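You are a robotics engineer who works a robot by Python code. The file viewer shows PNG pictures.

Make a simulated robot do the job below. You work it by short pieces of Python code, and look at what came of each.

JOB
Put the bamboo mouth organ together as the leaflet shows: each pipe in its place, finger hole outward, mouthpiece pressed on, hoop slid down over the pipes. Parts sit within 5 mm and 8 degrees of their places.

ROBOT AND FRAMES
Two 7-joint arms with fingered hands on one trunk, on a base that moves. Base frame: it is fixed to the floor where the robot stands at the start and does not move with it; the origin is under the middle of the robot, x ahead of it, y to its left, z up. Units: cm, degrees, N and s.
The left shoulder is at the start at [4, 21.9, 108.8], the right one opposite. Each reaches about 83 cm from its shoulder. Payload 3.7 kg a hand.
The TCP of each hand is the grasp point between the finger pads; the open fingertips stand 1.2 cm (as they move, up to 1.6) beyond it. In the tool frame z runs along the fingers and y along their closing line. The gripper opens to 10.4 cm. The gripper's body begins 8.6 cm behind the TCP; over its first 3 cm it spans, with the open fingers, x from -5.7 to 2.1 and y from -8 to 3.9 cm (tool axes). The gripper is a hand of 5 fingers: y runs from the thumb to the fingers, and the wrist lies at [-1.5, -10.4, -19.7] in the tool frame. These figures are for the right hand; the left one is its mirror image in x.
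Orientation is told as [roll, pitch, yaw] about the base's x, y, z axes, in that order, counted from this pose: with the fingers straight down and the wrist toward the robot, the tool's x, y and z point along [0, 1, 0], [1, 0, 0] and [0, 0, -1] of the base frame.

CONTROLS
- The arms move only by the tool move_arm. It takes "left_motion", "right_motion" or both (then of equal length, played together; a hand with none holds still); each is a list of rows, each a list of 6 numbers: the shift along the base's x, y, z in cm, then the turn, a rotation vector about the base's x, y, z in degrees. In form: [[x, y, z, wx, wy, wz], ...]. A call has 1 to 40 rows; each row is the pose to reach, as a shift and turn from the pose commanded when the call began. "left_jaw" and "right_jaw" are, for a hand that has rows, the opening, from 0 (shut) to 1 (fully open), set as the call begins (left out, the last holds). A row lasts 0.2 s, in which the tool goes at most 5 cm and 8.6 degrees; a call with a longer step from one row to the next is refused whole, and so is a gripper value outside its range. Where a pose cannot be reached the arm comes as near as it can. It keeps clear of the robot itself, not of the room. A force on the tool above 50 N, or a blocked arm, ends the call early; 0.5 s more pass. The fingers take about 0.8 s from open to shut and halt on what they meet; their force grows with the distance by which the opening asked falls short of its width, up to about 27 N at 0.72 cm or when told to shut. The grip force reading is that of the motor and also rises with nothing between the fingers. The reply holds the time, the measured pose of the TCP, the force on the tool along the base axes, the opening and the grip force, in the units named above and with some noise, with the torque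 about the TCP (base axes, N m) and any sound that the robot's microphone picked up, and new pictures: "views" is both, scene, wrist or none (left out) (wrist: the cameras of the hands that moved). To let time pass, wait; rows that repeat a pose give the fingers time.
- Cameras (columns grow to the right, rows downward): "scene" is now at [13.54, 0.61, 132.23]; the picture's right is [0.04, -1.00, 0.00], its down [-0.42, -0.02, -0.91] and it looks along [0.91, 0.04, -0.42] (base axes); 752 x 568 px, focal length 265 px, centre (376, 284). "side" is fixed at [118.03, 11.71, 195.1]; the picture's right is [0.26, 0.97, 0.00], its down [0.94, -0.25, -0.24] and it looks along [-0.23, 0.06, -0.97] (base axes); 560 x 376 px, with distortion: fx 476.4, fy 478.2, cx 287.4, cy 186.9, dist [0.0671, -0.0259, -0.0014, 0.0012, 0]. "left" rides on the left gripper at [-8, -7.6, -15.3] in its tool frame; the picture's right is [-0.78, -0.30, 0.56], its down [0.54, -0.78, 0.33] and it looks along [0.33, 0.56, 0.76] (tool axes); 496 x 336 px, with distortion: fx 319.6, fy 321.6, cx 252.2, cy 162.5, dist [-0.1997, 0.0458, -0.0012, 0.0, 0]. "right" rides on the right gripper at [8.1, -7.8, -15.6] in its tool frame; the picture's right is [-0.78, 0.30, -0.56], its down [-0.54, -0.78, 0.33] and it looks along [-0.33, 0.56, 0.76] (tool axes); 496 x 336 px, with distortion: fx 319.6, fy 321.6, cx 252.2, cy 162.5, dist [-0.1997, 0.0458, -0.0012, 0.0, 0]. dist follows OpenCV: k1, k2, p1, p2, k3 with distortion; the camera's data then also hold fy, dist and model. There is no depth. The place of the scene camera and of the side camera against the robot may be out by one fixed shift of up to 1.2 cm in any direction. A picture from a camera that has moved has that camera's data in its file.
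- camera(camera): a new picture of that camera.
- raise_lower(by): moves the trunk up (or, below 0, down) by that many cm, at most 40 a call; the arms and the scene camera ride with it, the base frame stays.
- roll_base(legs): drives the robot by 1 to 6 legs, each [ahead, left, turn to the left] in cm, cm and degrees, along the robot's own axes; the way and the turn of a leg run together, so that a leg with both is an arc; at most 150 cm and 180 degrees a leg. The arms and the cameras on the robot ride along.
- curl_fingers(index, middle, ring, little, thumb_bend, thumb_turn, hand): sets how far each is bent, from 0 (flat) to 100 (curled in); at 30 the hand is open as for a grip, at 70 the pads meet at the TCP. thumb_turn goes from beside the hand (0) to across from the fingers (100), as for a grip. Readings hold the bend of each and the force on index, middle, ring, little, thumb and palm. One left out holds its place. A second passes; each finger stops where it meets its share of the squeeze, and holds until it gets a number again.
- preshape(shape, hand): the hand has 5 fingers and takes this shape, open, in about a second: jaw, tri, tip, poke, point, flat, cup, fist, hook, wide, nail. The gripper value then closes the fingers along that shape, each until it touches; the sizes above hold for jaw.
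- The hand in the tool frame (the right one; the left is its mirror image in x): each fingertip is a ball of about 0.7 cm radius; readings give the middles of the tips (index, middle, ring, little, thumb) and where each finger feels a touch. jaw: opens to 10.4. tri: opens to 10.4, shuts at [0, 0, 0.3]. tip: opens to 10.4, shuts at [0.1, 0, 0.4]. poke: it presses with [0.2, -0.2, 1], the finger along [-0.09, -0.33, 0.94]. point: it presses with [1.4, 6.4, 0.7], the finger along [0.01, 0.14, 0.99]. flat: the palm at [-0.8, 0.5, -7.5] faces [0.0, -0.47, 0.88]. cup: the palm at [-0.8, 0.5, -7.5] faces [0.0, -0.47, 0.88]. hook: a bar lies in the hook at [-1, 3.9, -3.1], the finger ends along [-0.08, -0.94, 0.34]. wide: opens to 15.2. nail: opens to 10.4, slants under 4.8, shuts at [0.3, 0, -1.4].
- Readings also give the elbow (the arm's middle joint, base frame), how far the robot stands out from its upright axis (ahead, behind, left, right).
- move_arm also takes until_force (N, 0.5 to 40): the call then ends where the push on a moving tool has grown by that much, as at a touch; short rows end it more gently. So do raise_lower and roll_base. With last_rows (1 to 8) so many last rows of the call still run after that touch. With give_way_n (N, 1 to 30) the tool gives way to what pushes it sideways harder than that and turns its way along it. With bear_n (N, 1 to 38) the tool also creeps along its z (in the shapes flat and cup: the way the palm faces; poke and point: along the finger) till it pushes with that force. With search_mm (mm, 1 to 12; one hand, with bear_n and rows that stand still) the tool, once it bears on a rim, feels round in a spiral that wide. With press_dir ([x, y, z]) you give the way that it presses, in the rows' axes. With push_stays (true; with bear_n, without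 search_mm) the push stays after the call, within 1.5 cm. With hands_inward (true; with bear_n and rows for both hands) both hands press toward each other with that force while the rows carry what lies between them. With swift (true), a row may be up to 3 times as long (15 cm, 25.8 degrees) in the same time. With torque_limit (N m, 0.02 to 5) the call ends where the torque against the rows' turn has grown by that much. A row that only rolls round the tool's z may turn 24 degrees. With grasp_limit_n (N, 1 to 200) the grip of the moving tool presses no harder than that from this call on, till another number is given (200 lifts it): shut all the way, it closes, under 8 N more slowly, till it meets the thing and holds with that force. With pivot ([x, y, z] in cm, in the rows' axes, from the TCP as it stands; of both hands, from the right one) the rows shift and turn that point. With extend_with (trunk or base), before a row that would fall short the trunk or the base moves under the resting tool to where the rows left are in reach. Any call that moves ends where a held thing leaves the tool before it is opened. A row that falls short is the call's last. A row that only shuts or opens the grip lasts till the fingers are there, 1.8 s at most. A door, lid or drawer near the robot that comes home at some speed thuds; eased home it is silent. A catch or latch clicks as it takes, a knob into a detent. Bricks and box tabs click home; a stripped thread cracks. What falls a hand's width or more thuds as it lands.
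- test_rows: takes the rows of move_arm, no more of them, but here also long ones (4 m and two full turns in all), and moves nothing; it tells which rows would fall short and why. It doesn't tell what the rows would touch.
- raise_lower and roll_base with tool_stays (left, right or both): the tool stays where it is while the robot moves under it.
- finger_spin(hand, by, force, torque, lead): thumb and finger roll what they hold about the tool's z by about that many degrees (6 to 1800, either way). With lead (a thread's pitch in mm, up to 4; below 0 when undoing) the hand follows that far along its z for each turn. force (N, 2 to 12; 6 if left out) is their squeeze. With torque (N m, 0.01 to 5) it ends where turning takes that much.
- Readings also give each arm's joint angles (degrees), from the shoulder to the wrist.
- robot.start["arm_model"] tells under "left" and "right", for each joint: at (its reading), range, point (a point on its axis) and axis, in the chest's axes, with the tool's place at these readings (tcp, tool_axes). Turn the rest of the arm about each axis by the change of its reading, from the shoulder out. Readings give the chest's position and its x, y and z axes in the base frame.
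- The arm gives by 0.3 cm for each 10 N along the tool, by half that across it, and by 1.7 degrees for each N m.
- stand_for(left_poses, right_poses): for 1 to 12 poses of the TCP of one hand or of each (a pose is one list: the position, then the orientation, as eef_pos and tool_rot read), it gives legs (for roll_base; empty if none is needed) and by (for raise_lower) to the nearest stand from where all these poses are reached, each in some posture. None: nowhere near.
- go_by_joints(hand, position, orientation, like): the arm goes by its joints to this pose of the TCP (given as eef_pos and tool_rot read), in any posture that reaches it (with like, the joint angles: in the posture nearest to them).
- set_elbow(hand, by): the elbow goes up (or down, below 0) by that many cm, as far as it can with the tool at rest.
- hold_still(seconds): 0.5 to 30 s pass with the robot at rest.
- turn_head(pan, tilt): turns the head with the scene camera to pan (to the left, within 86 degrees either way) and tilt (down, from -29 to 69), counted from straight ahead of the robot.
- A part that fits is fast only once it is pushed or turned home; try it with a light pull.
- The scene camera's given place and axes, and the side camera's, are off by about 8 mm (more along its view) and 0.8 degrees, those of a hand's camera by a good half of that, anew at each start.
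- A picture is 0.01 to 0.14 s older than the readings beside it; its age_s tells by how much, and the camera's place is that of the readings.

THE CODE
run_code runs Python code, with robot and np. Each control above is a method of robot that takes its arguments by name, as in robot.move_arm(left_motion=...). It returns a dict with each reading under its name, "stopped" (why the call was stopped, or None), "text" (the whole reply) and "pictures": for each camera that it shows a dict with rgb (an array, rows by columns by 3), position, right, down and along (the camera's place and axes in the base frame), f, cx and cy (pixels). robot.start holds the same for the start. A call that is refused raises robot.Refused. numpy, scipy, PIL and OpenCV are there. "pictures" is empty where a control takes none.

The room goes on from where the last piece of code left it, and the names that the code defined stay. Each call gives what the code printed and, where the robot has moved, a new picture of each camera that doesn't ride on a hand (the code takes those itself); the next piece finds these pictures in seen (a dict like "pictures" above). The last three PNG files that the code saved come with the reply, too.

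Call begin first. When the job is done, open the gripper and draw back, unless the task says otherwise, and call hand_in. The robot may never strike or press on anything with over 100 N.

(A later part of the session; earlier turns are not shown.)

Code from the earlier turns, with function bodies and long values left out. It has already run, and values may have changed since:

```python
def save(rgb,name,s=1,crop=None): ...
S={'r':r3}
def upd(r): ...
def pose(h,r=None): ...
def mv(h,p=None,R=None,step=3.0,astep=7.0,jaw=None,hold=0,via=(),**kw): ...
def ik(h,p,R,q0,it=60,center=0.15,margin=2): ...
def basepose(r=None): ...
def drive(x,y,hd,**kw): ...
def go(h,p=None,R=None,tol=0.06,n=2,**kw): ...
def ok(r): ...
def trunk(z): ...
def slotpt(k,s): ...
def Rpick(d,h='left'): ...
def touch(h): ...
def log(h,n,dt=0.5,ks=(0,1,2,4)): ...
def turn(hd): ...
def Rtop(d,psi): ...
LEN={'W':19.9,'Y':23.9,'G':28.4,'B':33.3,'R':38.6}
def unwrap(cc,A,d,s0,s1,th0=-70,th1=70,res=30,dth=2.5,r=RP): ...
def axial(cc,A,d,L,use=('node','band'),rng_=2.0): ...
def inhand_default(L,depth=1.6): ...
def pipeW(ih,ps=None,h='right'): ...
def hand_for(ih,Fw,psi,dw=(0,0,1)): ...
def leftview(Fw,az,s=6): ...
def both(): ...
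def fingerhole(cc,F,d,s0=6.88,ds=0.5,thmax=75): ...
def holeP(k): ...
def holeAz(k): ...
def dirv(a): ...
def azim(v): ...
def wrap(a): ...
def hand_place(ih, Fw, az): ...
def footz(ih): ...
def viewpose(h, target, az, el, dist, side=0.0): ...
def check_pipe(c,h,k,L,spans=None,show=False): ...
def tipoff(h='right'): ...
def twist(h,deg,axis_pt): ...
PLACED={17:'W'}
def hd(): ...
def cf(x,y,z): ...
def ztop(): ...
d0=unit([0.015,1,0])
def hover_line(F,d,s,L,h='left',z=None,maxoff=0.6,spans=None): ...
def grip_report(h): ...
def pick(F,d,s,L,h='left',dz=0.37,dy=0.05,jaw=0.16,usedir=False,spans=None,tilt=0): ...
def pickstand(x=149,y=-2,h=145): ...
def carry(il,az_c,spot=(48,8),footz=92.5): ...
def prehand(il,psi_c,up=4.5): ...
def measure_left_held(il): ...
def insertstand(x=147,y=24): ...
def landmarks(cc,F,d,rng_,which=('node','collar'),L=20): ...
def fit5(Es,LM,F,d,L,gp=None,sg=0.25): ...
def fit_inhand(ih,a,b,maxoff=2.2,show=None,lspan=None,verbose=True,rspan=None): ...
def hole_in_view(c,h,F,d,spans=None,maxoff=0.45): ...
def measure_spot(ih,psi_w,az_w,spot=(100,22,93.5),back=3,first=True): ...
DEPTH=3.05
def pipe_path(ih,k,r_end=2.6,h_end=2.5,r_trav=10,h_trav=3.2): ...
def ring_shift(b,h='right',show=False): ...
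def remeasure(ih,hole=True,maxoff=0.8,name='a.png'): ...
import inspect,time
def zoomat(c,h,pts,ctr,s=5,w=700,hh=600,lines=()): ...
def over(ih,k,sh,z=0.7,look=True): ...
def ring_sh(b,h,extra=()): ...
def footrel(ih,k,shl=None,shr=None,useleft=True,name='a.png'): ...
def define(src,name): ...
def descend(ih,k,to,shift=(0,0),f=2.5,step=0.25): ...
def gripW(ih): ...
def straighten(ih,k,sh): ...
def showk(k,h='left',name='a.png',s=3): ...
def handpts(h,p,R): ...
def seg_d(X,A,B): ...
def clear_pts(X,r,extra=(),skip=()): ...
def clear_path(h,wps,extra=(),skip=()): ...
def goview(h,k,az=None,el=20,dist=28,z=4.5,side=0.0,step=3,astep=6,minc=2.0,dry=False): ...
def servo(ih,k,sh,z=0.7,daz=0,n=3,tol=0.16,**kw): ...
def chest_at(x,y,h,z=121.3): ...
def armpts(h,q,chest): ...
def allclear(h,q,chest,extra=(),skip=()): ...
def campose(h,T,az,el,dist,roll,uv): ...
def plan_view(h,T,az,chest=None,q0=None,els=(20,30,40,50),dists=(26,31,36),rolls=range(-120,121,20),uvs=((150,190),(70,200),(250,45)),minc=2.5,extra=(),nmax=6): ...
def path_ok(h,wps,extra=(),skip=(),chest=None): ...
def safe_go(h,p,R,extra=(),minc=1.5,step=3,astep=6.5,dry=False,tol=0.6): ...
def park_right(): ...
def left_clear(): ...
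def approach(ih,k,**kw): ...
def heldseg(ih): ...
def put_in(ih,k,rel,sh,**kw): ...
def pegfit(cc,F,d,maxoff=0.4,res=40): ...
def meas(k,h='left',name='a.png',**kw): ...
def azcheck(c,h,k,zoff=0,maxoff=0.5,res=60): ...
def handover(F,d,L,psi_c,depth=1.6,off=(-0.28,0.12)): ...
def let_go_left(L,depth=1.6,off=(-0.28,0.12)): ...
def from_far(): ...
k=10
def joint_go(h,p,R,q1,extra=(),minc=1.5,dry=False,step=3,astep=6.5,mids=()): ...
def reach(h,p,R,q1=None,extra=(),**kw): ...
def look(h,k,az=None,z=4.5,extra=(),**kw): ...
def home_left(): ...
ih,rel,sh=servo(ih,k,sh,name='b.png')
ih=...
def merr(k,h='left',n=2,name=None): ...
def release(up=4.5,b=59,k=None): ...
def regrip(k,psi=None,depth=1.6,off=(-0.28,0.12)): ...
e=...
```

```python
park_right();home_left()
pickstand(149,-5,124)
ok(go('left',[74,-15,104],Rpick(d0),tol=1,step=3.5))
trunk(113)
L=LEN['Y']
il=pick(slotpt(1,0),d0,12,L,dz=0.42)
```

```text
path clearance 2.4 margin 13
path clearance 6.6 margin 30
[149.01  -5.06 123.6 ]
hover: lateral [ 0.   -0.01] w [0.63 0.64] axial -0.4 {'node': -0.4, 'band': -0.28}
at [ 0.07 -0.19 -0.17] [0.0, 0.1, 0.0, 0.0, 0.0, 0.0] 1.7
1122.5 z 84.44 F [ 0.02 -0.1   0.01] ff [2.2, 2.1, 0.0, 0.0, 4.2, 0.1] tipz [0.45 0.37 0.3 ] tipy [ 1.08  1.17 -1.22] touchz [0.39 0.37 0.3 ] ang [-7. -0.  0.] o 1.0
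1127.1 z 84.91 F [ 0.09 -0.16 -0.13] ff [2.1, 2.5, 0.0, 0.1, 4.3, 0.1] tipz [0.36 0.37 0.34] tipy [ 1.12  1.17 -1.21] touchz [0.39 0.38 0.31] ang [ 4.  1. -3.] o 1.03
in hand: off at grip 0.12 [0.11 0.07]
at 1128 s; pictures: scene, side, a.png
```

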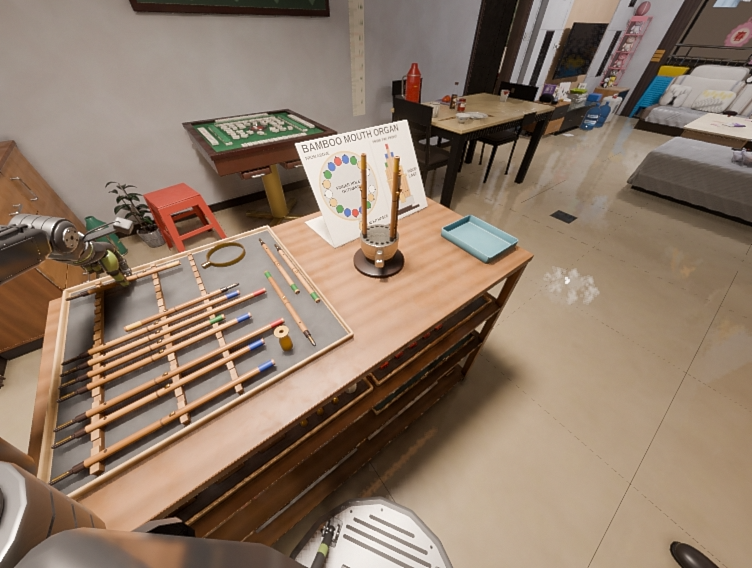

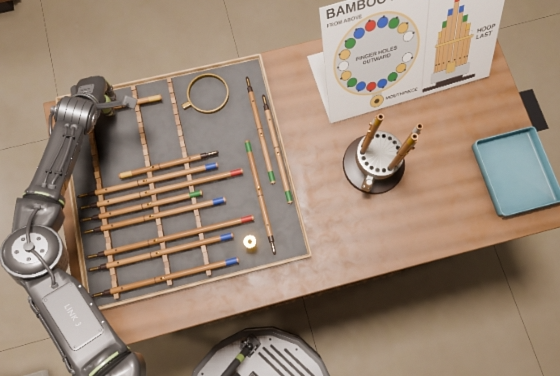

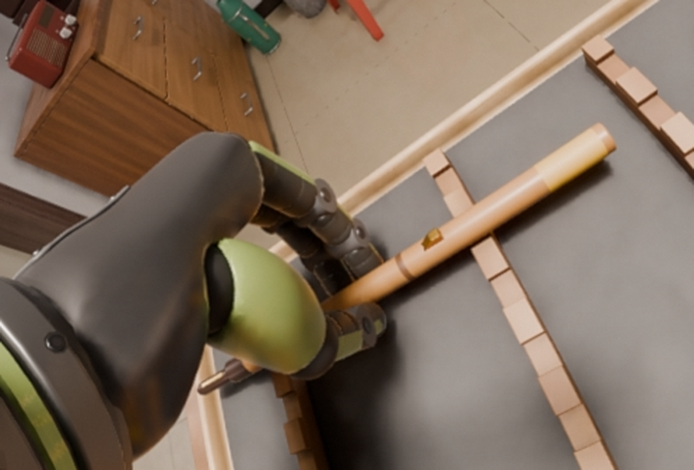

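```python
from_far()
carry(il,68)
psi_c=75
F,d=prehand(il,psi_c)
print(F,d)
```

```text
1134.3 z 92.01 F [-0.18  0.19  0.47] ff [1.7, 2.4, 0.1, 0.0, 4.2, 0.1] tipz [0.36 0.37 0.23] tipy [ 1.12  1.17 -1.22] touchz [0.39 0.3  0.31] ang [ 4. -7.  9.] o 0.84
1137.9 z 99.68 F [ 0.3  -0.26 -0.35] ff [2.3, 2.0, 0.0, 0.1, 4.2, 0.0] tipz [0.41 0.37 0.34] tipy [ 1.05  1.17 -1.22] touchz [0.41 0.4  0.3 ] ang [ 0.  3. -4.] o 0.9
[ 78.92 -20.41  99.68] [149.1   -4.89 145.2 ]
1144.8 z 104.5 F [ 0.37  0.31 -0.59] ff [2.6, 1.8, 0.0, 0.1, 4.4, 0.0] tipz [0.4  0.37 0.38] tipy [ 1.14  1.17 -1.2 ] touchz [0.4  0.34 0.29] ang [  0.  -3. -10.] o 1.01
[107.46, -29.41, 104.45] [41.8, 47.2, -51.9, 89.4, 151.1, -43.1, -2.4]
top in left tool [-12.16   0.01   0.74] res [ 0.2 -0.1 -0.2  0.1 -0.  -0.4  1.   0.9 -0.1] ax {'node': 0.0, 'band': 0.12} [0.62 0.61] [0.58 0.61]
[104.02  15.9   92.78] [0.06 0.03 1.  ]
at 1152 s; pictures: scene, side, a.png
```

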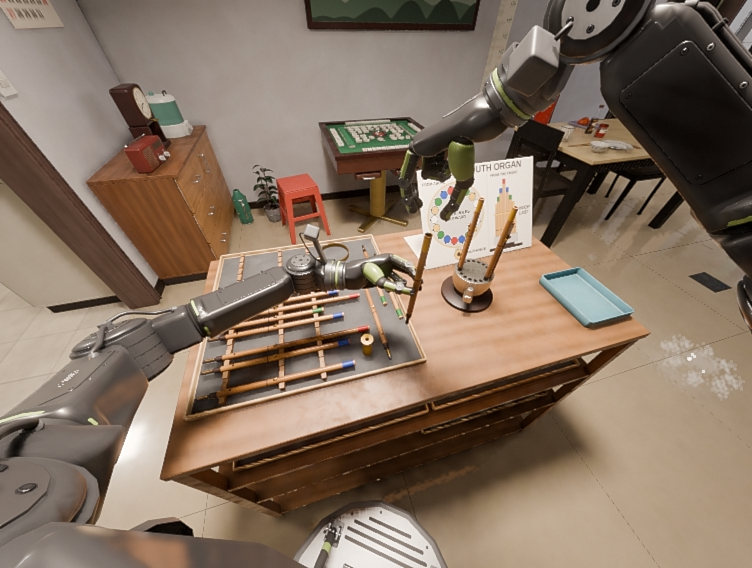

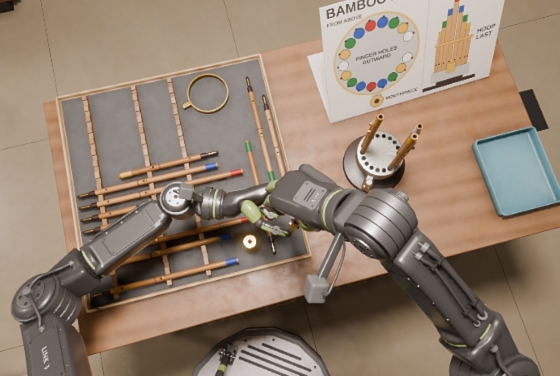

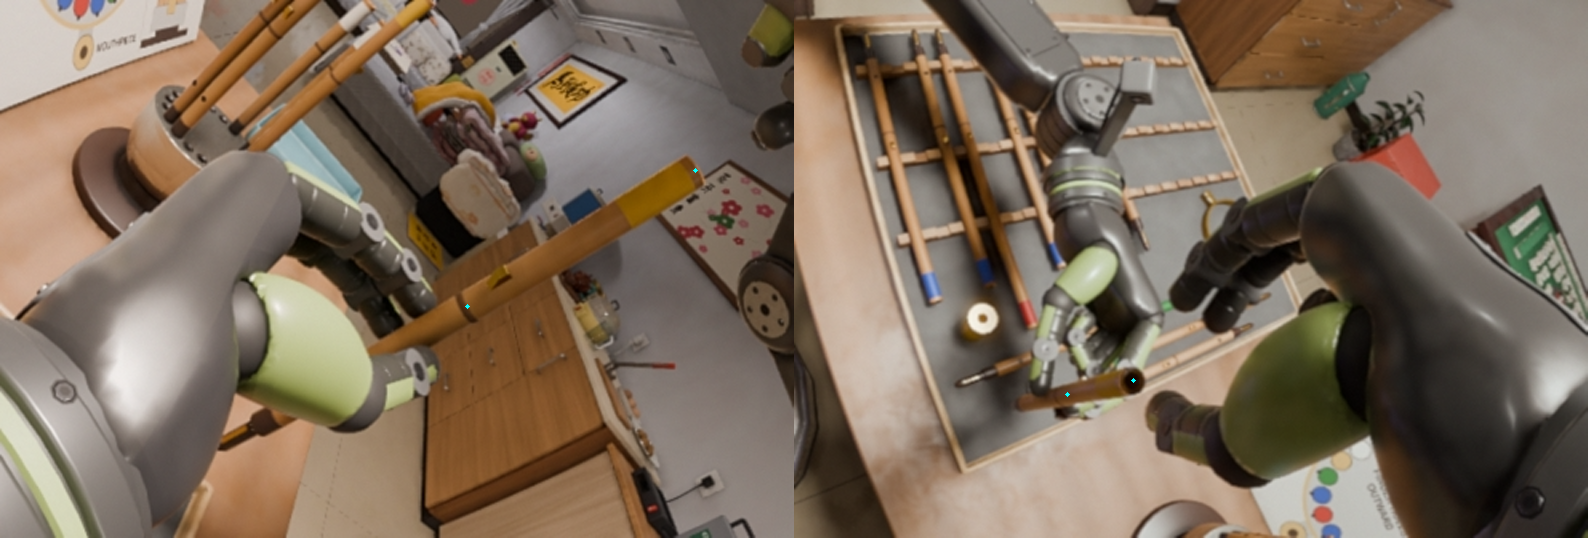

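```python
psi_c=65
ih=handover(F,d,L,psi_c)
insertstand(147,14)
ih=measure_spot(ih,262,258,spot=(101,19,93.5))
```

```text
open tips [[0.57, 2.65, 0.44], [-1.11, 2.61, 0.31], [-2.48, -1.0, -6.25], [-3.59, -1.04, -6.67], [-0.12, -2.58, 0.22]]
1159.7 ff [1.3, 1.2, 0.0, 0.1, 2.6, 0.0] b [65, 68, 100, 100, 69, 100] tips [[1.23, 0.47], [0.95, 0.37], [-1.02, 0.43]] touch [[0.33, 0.64, 0.51], [-0.6, 0.55, 0.39], [-0.01, -0.44, 0.39]] g 3.0 o 0.77
1160.2 ff [4.1, 4.6, 0.0, 0.0, 6.6, 0.0] b [67, 68, 100, 100, 70, 100] tips [[1.01, 0.47], [0.95, 0.51], [-0.88, 0.3]] touch [[0.21, 0.65, 0.52], [-0.81, 0.68, 0.42], [-0.03, -0.26, 0.36]] g 7.8 o 0.52
[[0.74, 1.01, 0.47], [-1.23, 0.95, 0.51], [-2.48, -1.0, -6.25], [-3.59, -1.04, -6.67], [-0.04, -0.88, 0.3]]
1164.5 ff [4.3, 4.8, 0.1, 0.0, 6.6, 0.0] b [67, 68, 100, 100, 70, 100] tips [[1.04, 0.46], [0.95, 0.51], [-0.79, 0.31]] touch [[0.24, 0.73, 0.44], [-0.83, 0.76, 0.52], [-0.04, -0.33, 0.47]] g 7.9 o 0.51
[147.14  14.16 179.3 ]
1169.4 ff [4.3, 5.1, 0.0, 0.0, 6.4, 0.1] b [67, 68, 100, 100, 70, 100] tips [[1.04, 0.46], [0.95, 0.51], [-0.79, 0.31]] touch [[0.23, 0.85, 0.51], [-0.78, 0.71, 0.54], [-0.08, -0.26, 0.39]] g 7.1 o 0.45
F [-0.03 -1.   22.91] d [ -0.8   6.1 -99.8] tl [-0.08  0.04 -0.07] res [ 0.4 -0.3  0.2 -0.1  0.5 -0.1 -0.7  0.6 -1.7 -1.7] LM [(14.3, -0.03), (4.3, 0.03), (14.3, 0.06), (4.3, -0.1)]
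F [-0.15 -0.88 22.84] d [ -1.1   5.7 -99.8] tl [-0.03 -0.02 -0.07] res [ 0.2 -0.1  0.1 -0.1  0.3 -0.  -0.6  0.4 -2.5 -2.2] LM [(14.3, -0.03), (4.3, 0.0), (14.3, 0.04), (4.3, -0.07)]
hole az 260.3 th -13 s 6.91 c 0.97 delta -1.6
at 1177 s; pictures: scene, side, a.png
```

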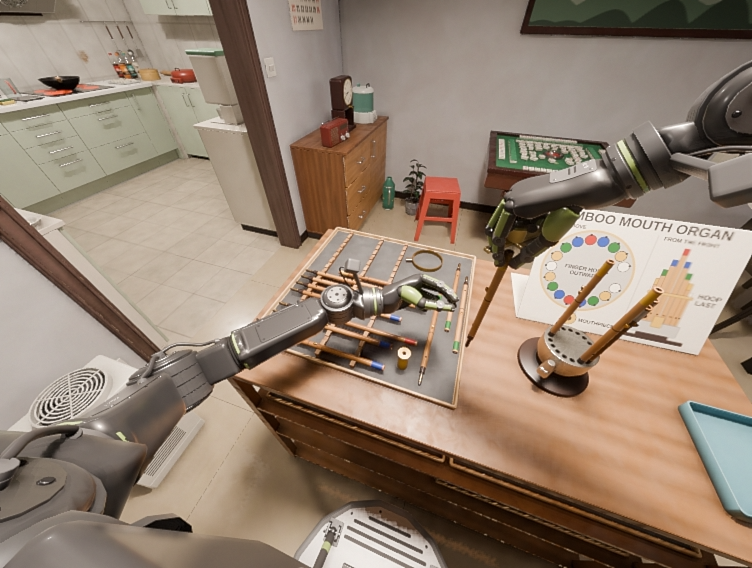

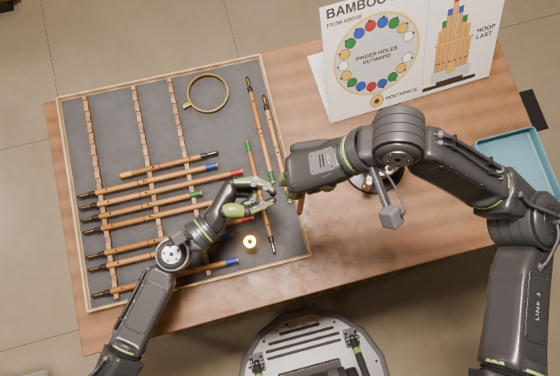

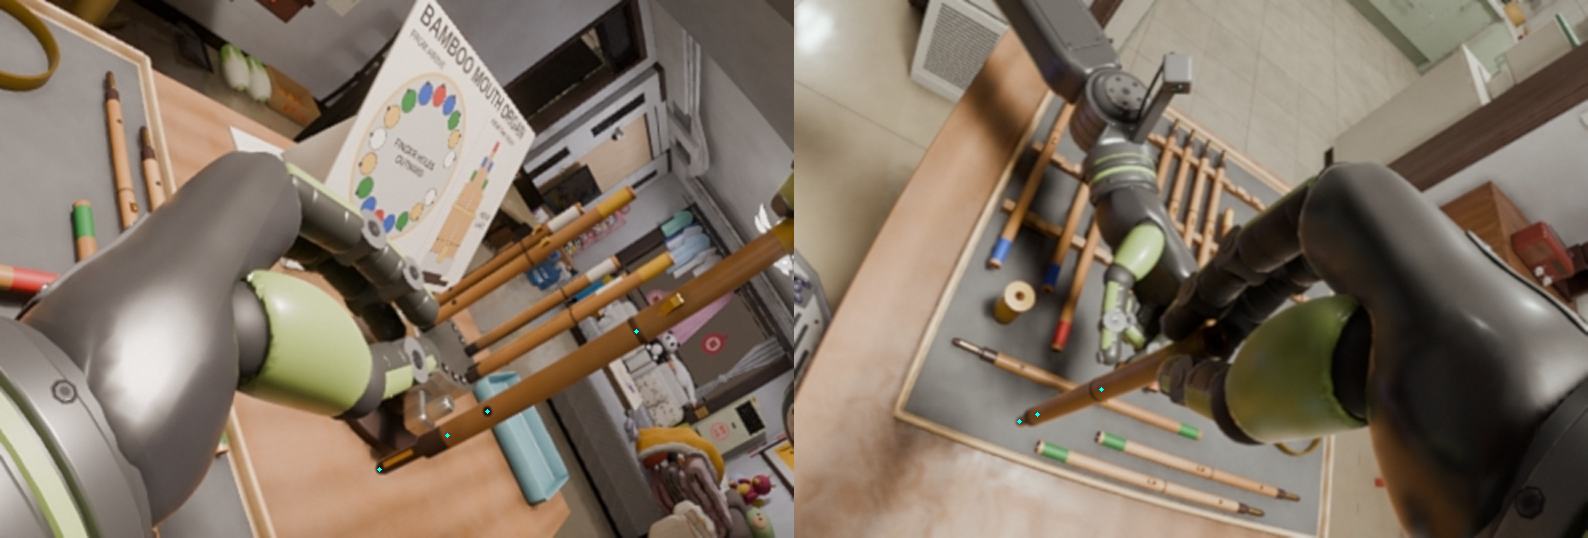

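```python
k=8
def try_stand(ih,k,st,azs,**kw):
    ch=chest_at(*st);o,A=ch;out=[]
    seat=hand_place(ih,holeP(k)-[0,0,3.1],holeAz(k));pre=hand_place(ih,holeP(k)+6*dirv(holeAz(k))+[0,0,3],holeAz(k))
    r_=[ik('right',A.T@(p-o),A.T@R,[95,55,-70,70,115,-85,-10]) for p,R in (seat,pre)]
    print(st,'right',[(round(e,1),int(mg),int(q[3])) for q,e,mg in r_])
    ex=[(holeP(k),holeP(k)+[0,0,ih['L']]),(holeP(k)+2.6*dirv(holeAz(k)),holeP(k)+2.6*dirv(holeAz(k))+[0,0,ih['L']])]
    for az in azs:
        o_=plan_view('left',holeP(k)+[0,0,2.5],az,chest=ch,q0=[70,25,-75,60,125,-65,100],extra=ex,nmax=3,**kw)
        print('   ',az,[(x['el'],x['dist'],x['uv'],x['roll'],int(x['mg']),round(float(x['c']),1)) for x in o_])
for st in ((147,28,180),(148,28,165),(149,28,155)):
    try_stand(ih,k,st,(225,238),els=(24,34),dists=(27,),rolls=(140,160,180,-160,-140,-120),uvs=((160,170),(230,60)))
```

```text
(147, 28, 180) right [(np.float64(0.0), 48, 87), (np.float64(0.0), 44, 65)]
    225 []
    238 [(34, 27, (160, 170), 160, 21, 3.6), (34, 27, (160, 170), 180, 15, 3.0), (34, 27, (160, 170), 140, 13, 2.8)]
(148, 28, 165) right [(np.float64(0.0), 33, 65), (np.float64(0.0), 14, 28)]
    225 [(34, 27, (160, 170), 160, 10, 4.0)]
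    238 [(24, 27, (160, 170), 160, 24, 3.2), (24, 27, (160, 170), 180, 25, 2.8), (24, 27, (160, 170), 140, 19, 4.0)]
(149, 28, 155) right [(np.float64(0.0), 14, 42), (np.float64(6.5), 9, 28)]
    225 [(34, 27, (160, 170), 160, 16, 4.0), (34, 27, (160, 170), 180, 17, 3.5), (34, 27, (160, 170), 140, 12, 3.4)]
    238 [(24, 27, (160, 170), 160, 28, 3.2), (24, 27, (160, 170), 140, 24, 4.0), (24, 27, (160, 170), 180, 30, 2.8)]
at 1177 s; pictures: none, as the robot has not moved
```

```python
left_clear()
r=drive(148,28,170,tool_stays='both');print(basepose(),pose('right')[0],pose('left')[0],r['stopped'])
approach(ih,k)
x=look('left',k,238,z=2.5,extra=heldseg(ih),els=(24,32),dists=(27,30),rolls=(140,160,180),uvs=((160,170),))
ih,rel,sh=footrel(ih,k,name='b.png')
```

```text
[147.85  27.57 170.1 ] [101.08  19.26 116.38] [ 95.61   5.18 102.47] None
seat clearance {'pipes': 0.5, 'chest': 15.3, 'leaflet': 20.9, 'table': 25.6}
path 3.7 24.37856074257482 every row is in reach
1192.4 ff [4.4, 5.1, 0.0, 0.1, 6.2, 0.0] b [67, 68, 100, 100, 70, 100] tips [[1.04, 0.46], [0.95, 0.51], [-0.79, 0.31]] touch [[0.16, 0.81, 0.35], [-0.77, 0.69, 0.52], [-0.07, -0.27, 0.46]] g 8.6 o 0.47
path clearance 2.8 margin 12
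look left 8 238 24 27 (160, 170) 180 [68.2, 20.7, -61.9, 33.4, 116.8, -90.2, 78.6]
rel [-2.38 -2.06  2.48] moved [-0.22 -0.81] shl [-0.33 -0.94] 6 shr [-0.05 -0.04] 10 peg -0.18 sc 13.1 lean [0.48 2.02]
at 1198 s; pictures: scene, side, b.png
```

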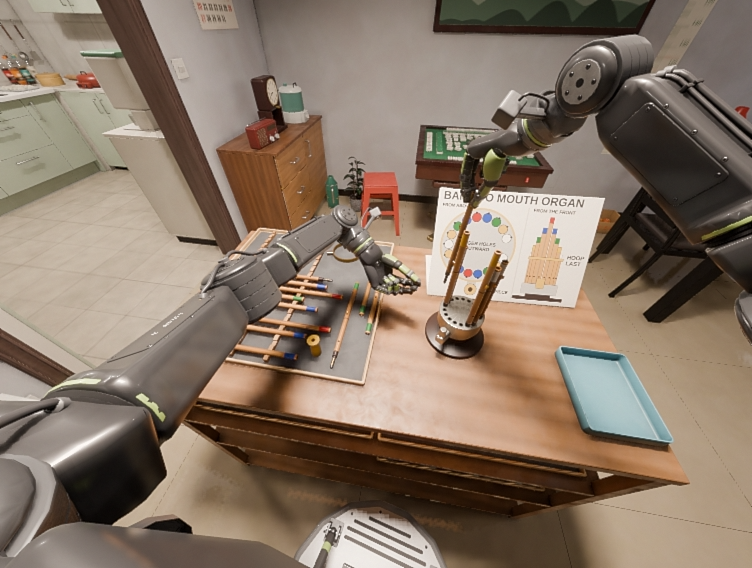

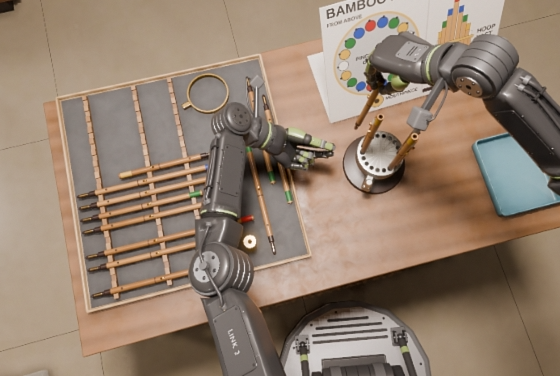

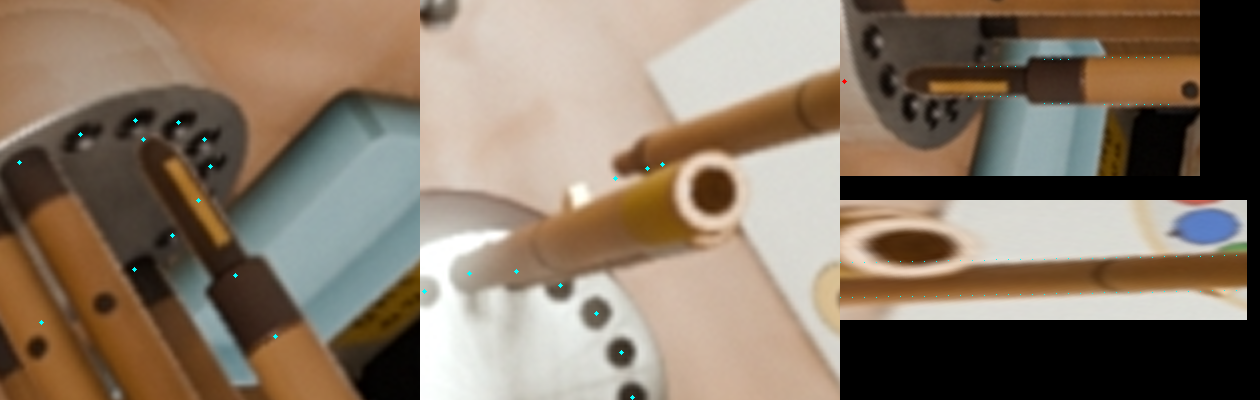

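```python
for i in range(2): ih,rel,sh=footrel(ih,k,name='b.png')
print(ih['F'],ih['d']);log('right',1,ks=(0,1,4))
F,d=pipeW(ih);e,im=None,None
fh,E=hole_in_view(S['a'],'left',F+[-0.1,-0.2,0],d);print(fh['az'],fh['th'],fh['s'],E['w'],'carried',azim(pose('right')[1]@ih['u']))
save(S['b']['rgb'],'a.png',1.5)
```

```text
rel [-2.53 -2.31  2.48] moved [-0.15 -0.26] shl [-0.34 -0.94] 6 shr [-0.05 -0.04] 10 peg 0.00 sc 13.6 lean [0.85 2.68]
rel [-2.53 -2.33  2.48] moved [-0.01 -0.01] shl [-0.35 -0.95] 6 shr [-0.05 -0.03] 10 peg 0.00 sc 13.5 lean [0.87 2.71]
[ 0.54  0.04 22.88] [-0.04  0.02 -1.  ]
1199.1 ff [5.2, 6.1, 0.0, 0.0, 5.7, 0.0] b [69, 68, 100, 100, 70, 100] tips [[0.93, 0.38], [0.81, 0.41], [-0.82, 0.35]] touch [[0.25, 0.57, 0.42], [-0.78, 0.6, 0.42], [-0.1, -0.28, 0.4]] g 8.1 o 0.26
218.63161167933978 -21.633439570040263 6.840787039897673 [0.63 0.6 ] carried 212.43714606741923
at 1199 s; pictures: scene, side, b.png, a.png
```

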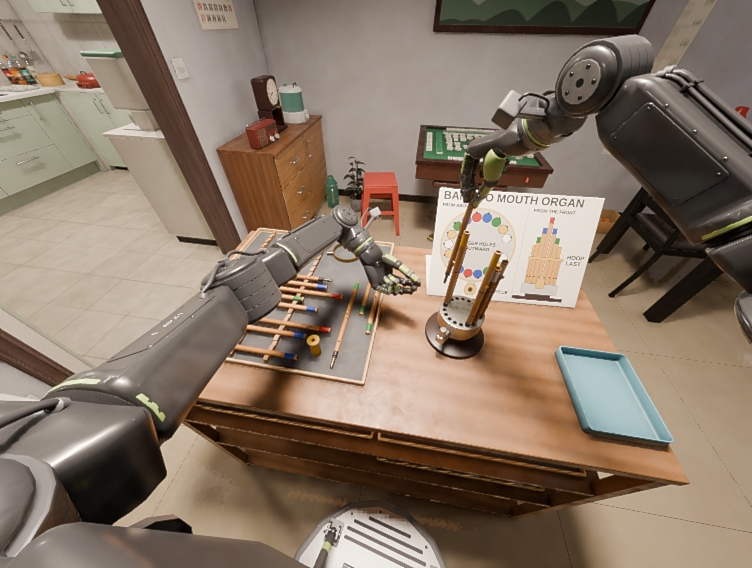

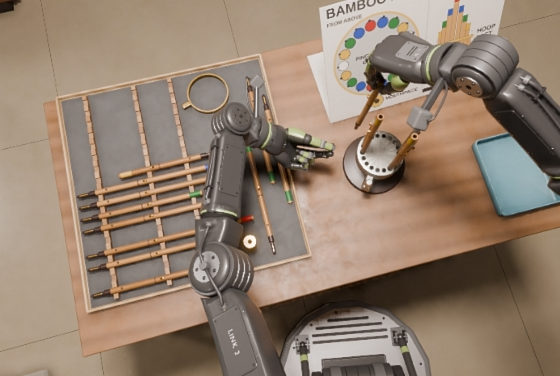

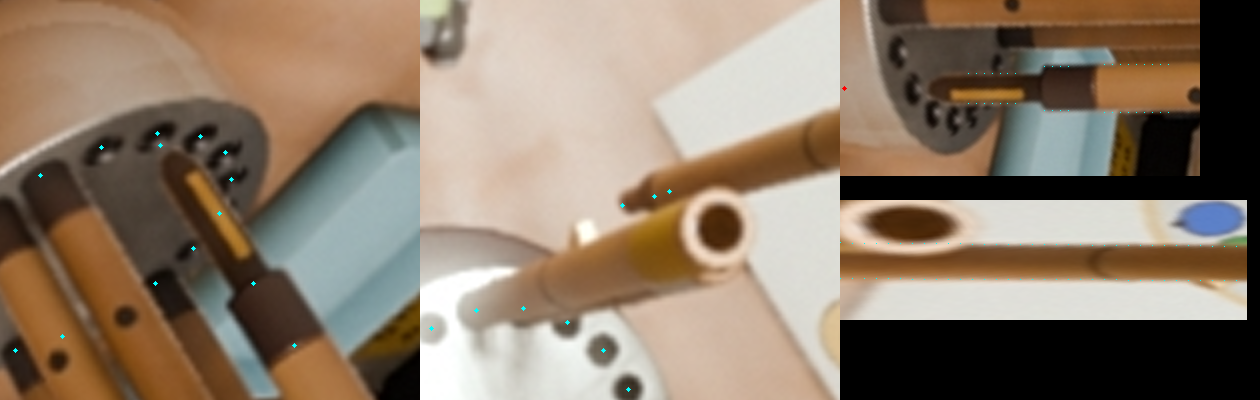

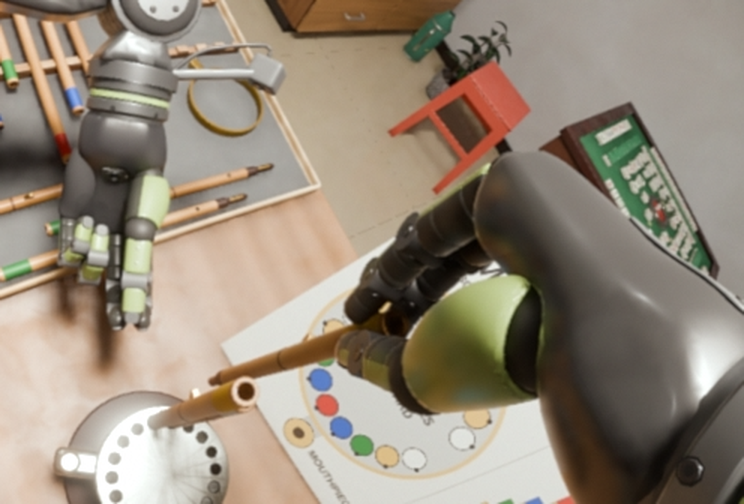

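```python
ih['u']=pose('right')[1].T@dirv(215.5)
ok(go('right',*hand_place(ih,holeP(k)+2.2*dirv(holeAz(k)+15)+[0,0,0.9],holeAz(k)),step=0.6,astep=1.5,tol=0.08))
ih,rel,sh=footrel(ih,k,name='c.png')
ih_pre=dict(ih)
p,R=hand_place(ih,holeP(k)+[sh[0],sh[1],0.7],holeAz(k))
r=mv('right',p,R,step=0.5,astep=2,until_force=2.5,hold=1);go('right',p,R,tol=0.06,n=1)
ih2,rel,sh=footrel(ih,k,name='b.png');log('right',1,ks=(0,1,4))
```

```text
rel [-1.37 -1.78  0.71] moved [0.13 0.07] shl [-0.43 -0.92] 4 shr [0.04 0.05] 9 peg -0.07 sc 10.8 lean [-0.25 -0.04]
rel [-0.4  -0.16  0.66] moved [-0.41 -0.37] shl [-0.31 -0.98] 4 shr [-0.05 -0.12] 12 peg 0.13 sc 11.1 lean [1.07 0.84]
1205.3 ff [5.1, 6.0, 0.0, 0.0, 5.7, 0.1] b [69, 68, 100, 100, 70, 100] tips [[0.93, 0.38], [0.81, 0.41], [-0.82, 0.35]] touch [[0.15, 0.62, 0.41], [-0.9, 0.74, 0.44], [-0.07, -0.36, 0.43]] g 8.3 o 0.24
at 1205 s; pictures: scene, side, c.png, b.png
```

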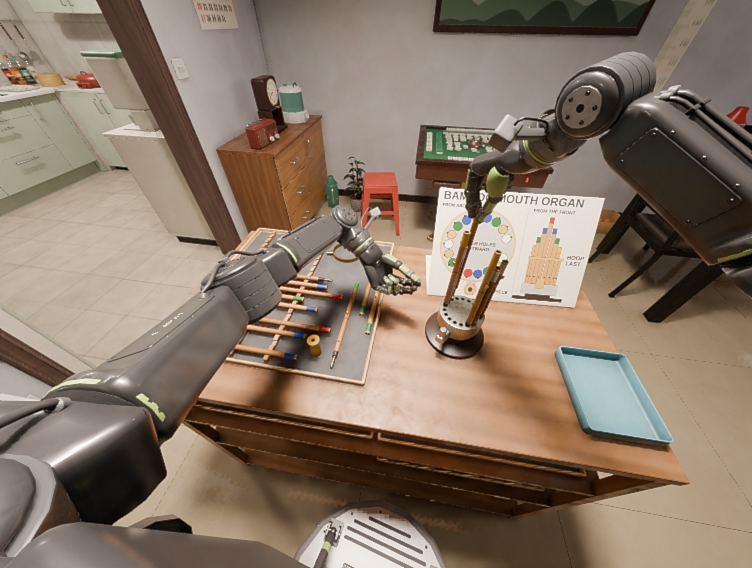

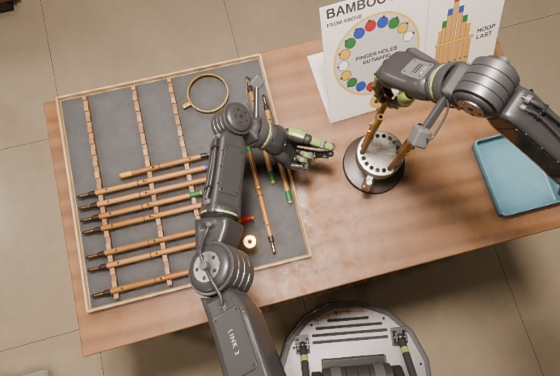

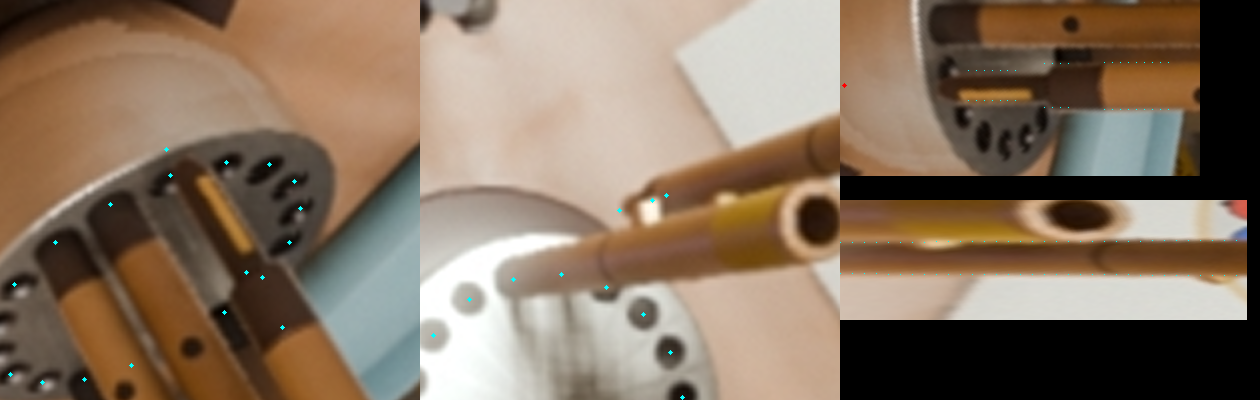

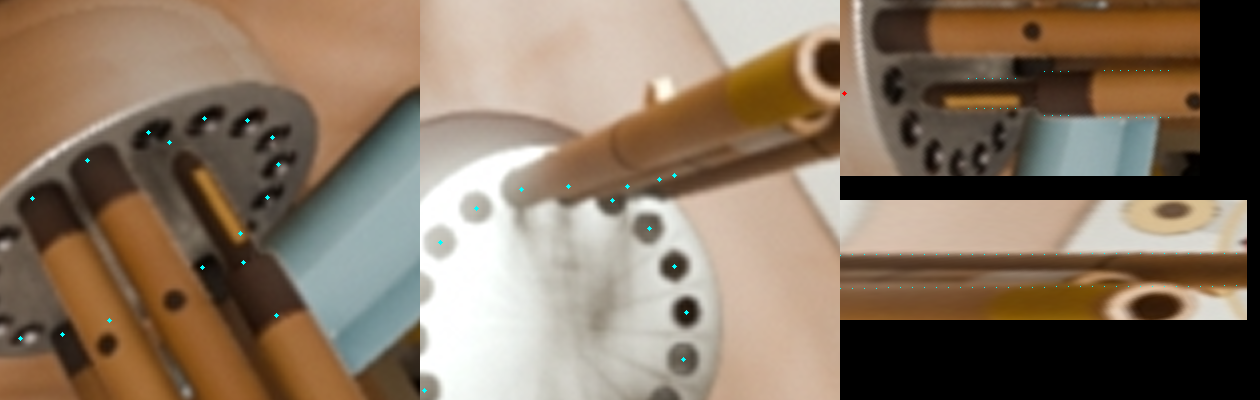

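```python
ih=ih2
p,R=pose('right');mv('right',p-0.9*np.array([rel[0],rel[1],0]),R,step=0.15,hold=1)
ih2,rel,sh=footrel(ih,k,name='b.png')
F,d=pipeW(ih2,S['b']['tcp'])
save(zoomat(S['b'],'right',[F,F+4.3*d,F+14.3*d,F+20*d],F+10*d,s=4,w=900,hh=500),'a.png')
```

```text
rel [-0.   -0.01  0.76] moved [0.19 0.31] shl [-0.34 -0.98] 5 shr [0.03 0.02] 12 peg 0.01 sc 11.8 lean [0.77 0.15]
at 1207 s; pictures: scene, side, b.png, a.png
```

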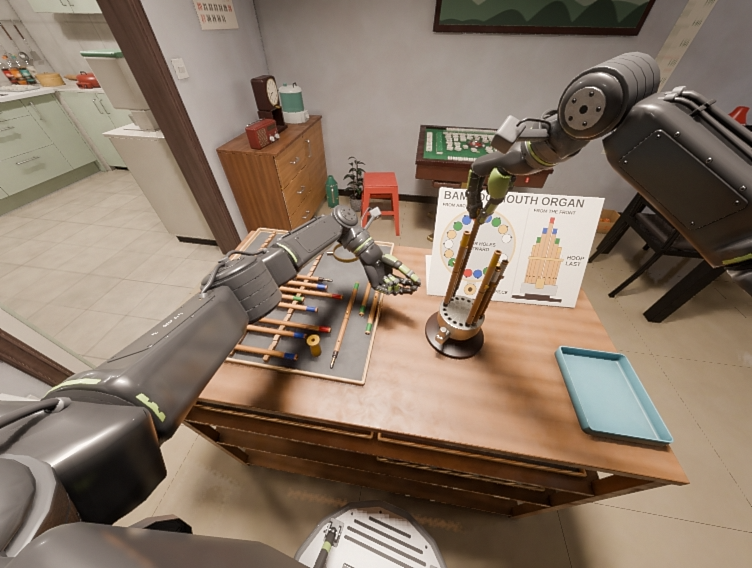

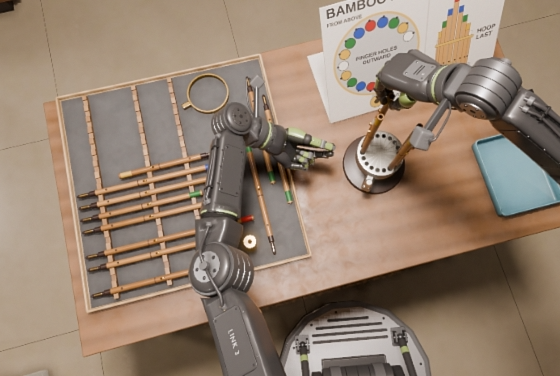

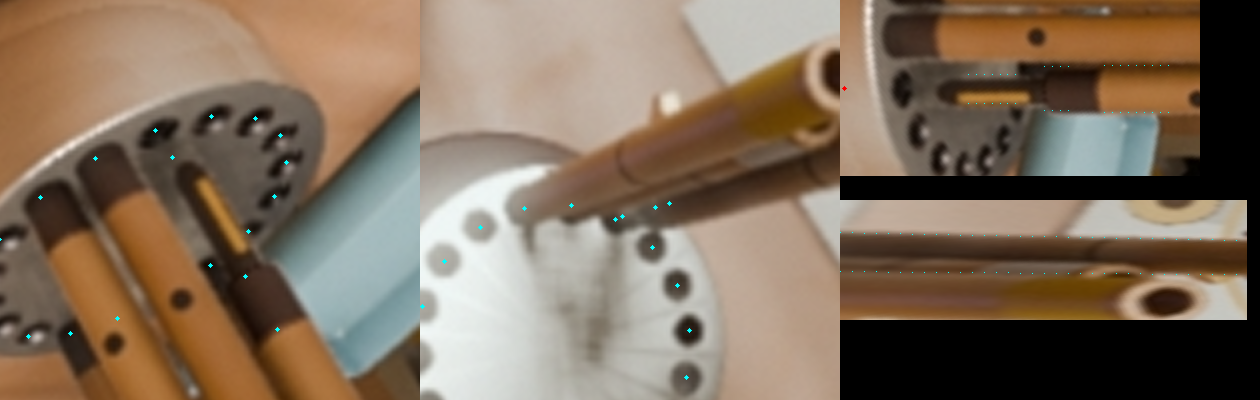

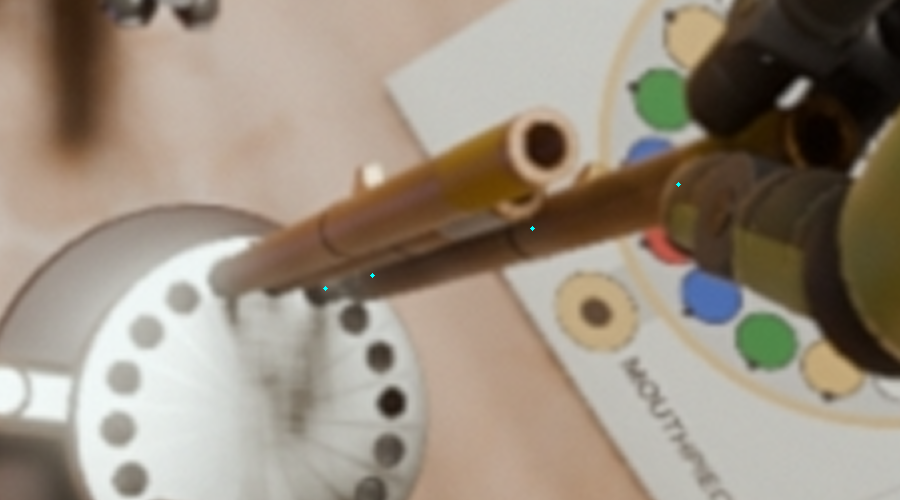

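```python
ih=ih2
r=descend(ih,k,-0.9)
ih2,rel,sh=footrel(ih,k,name='b.png')
```

```text
foot [ 0.11  0.01 -1.04] F [0.0, -0.1, -0.2] ff [1.9, 3.3, 0.0, 0.1, 2.8, 0.1]
rel [ 0.02 -0.07 -1.03] moved [-0.1 -0.1] shl [-0.35 -0.96] 6 shr [-0.02 -0.03] 11 peg 0.03 sc 11.7 lean [1.08 0.32]
at 1209 s; pictures: scene, side, b.png
```

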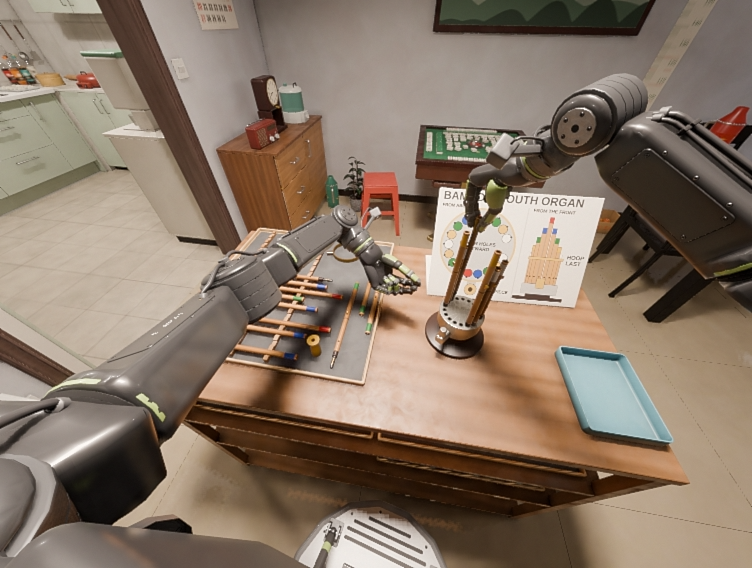

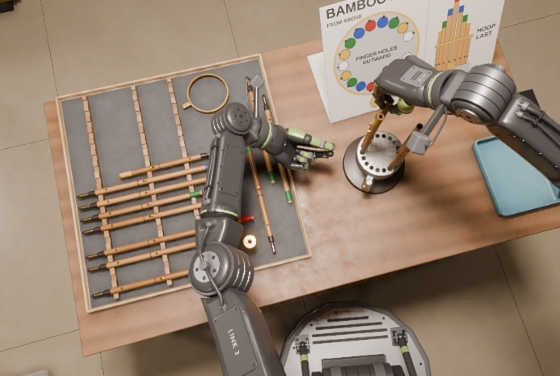

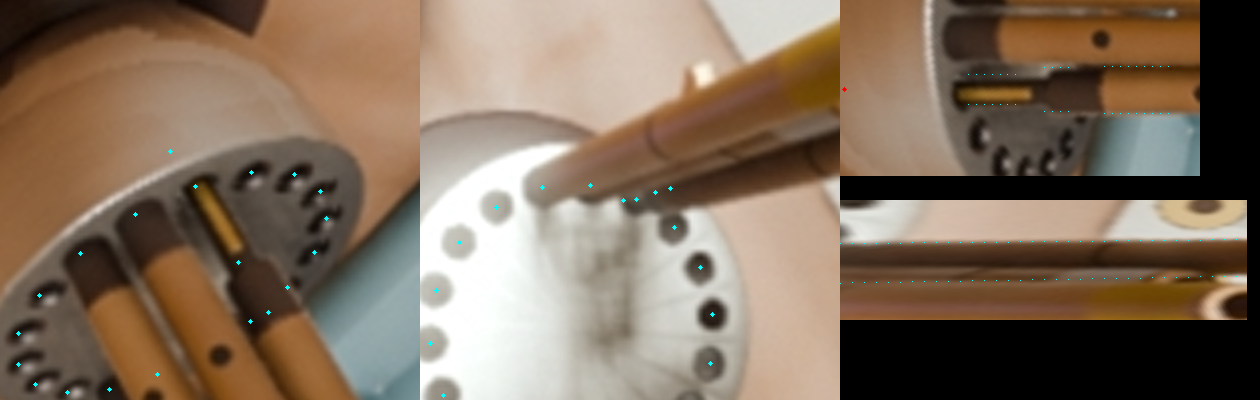

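```python
ih=ih2
def seat(ih,k,sh):
    r=descend(ih,k,-2.4,straighten(ih,k,sh))
    if r['stopped']: raise RuntimeError('touched on the way down')
    return descend(ih,k,-3.2,f=2.0,step=0.15)
def trim(k,h='left',tol=1.5,n=3):
    e=merr(k,h)
    for i in range(n):
        if abs(e)<tol: break
        if abs(e)>25: raise RuntimeError('large error')
        twist('right',-e*0.95,holeP(k));e=merr(k,h)
    return e
seat(ih,k,sh)
meas(k);log('right',1,ks=(0,1,4))
```

```text
foot [-0.48 -0.11 -2.17] F [-0.3, 0.4, -0.4] ff [2.1, 4.4, 0.0, 0.1, 5.0, 0.0]
foot [-0.42 -0.04 -3.17] F [-0.3, 0.3, 1.2] ff [2.0, 4.5, 0.0, 0.1, 5.0, 0.1]
k 8 ERR edge 4.5 collar 15.1 th -19 s 6.60 c 0.87 off -0.34 r 0.64 | -0.23 r 0.53 sc 8.2
1213.8 ff [2.2, 4.6, 0.0, 0.0, 5.1, 0.0] b [70, 69, 100, 100, 68, 100] tips [[0.74, 0.38], [0.9, 0.44], [-1.14, 0.31]] touch [[0.2, 0.41, 0.42], [-0.81, 0.46, 0.36], [-0.16, -0.47, 0.24]] g 6.0 o 0.43
at 1214 s; pictures: scene, side, a.png
```

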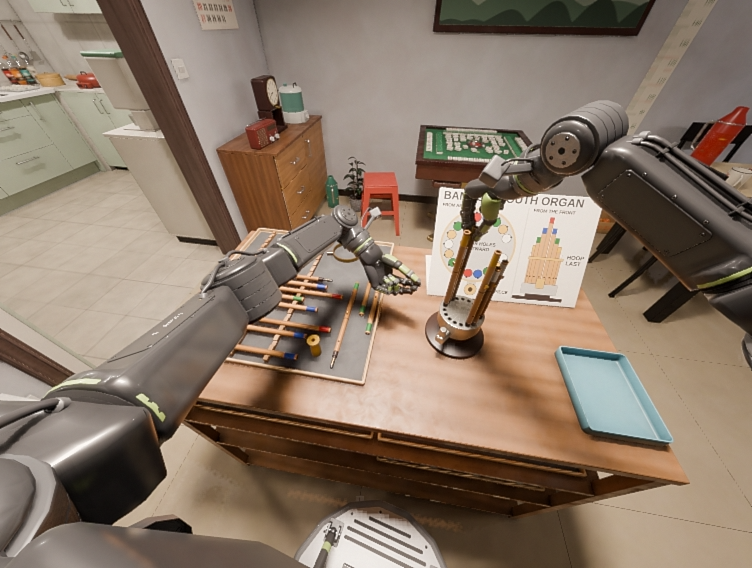

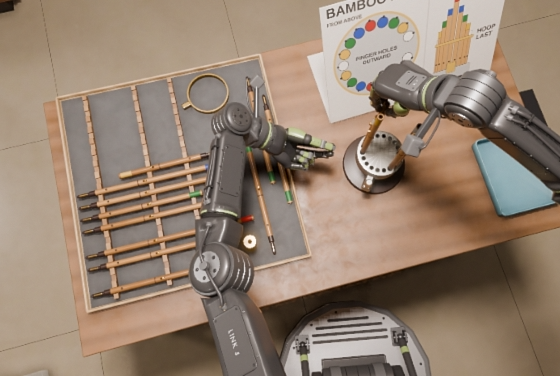

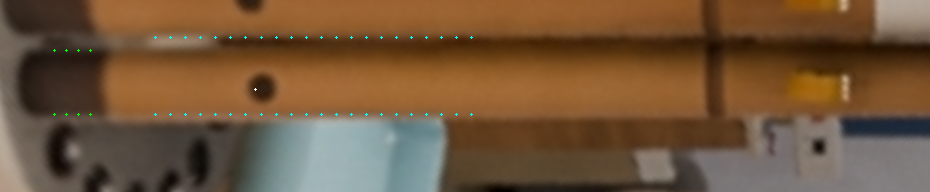

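```python
e=trim(k)
PLACED[8]='Y'
release(5,k=8);merr(8,name='a.png');merr(9,n=1);merr(10,n=1)
```

```text
k 8 ERR edge 5.6 collar 15.2 th -18 s 6.60 c 0.85 off -0.33 r 0.64 | -0.23 r 0.53 sc 8.1
k 8 ERR edge 5.1 collar 15.1 th -19 s 6.60 c 0.86 off -0.33 r 0.63 | -0.23 r 0.53 sc 7.4
k 8 ERR edge -7.0 collar 4.3 th -30 s 6.58 c 0.89 off -0.36 r 0.62 | -0.25 r 0.53 sc 12.9
k 8 ERR edge -6.4 collar 4.4 th -30 s 6.58 c 0.89 off -0.36 r 0.62 | -0.26 r 0.53 sc 13.8
k 8 ERR edge -13.4 collar -1.3 th -36 s 6.58 c 0.88 off -0.36 r 0.62 | -0.25 r 0.53 sc 12.3
k 8 ERR edge -13.2 collar -1.2 th -36 s 6.58 c 0.88 off -0.36 r 0.61 | -0.25 r 0.53 sc 12.9
thumb off [0.4, 0.2, 0.0, 0.0, 0.0, 0.0]
k 8 ERR edge -9.3 collar 2.2 th -32 s 6.61 c 0.90 off -0.38 r 0.60 | -0.27 r 0.54 sc 8.4
k 8 ERR edge -14.9 collar -4.2 th -38 s 6.56 c 0.88 off -0.34 r 0.63 | -0.25 r 0.53 sc 11.5
k 8 ERR edge -14.3 collar -4.8 th -37 s 6.55 c 0.88 off -0.34 r 0.63 | -0.26 r 0.54 sc 12.4
k 8 ERR edge -14.5 collar -4.4 th -37 s 6.56 c 0.88 off -0.34 r 0.63 | -0.25 r 0.53 sc 12.1
k 9 ERR edge 4.8 collar 0.6 th 3 s 6.58 c 0.83 off -0.21 r 0.61 | -0.25 r 0.57 sc 4.7
k 10 ERR edge 14.9 collar 2.1 th 35 s 6.56 c 0.91 off -0.12 r 0.68 | -0.24 r 0.54 sc 13.0
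at 1226 s; pictures: scene, side, a.png
```

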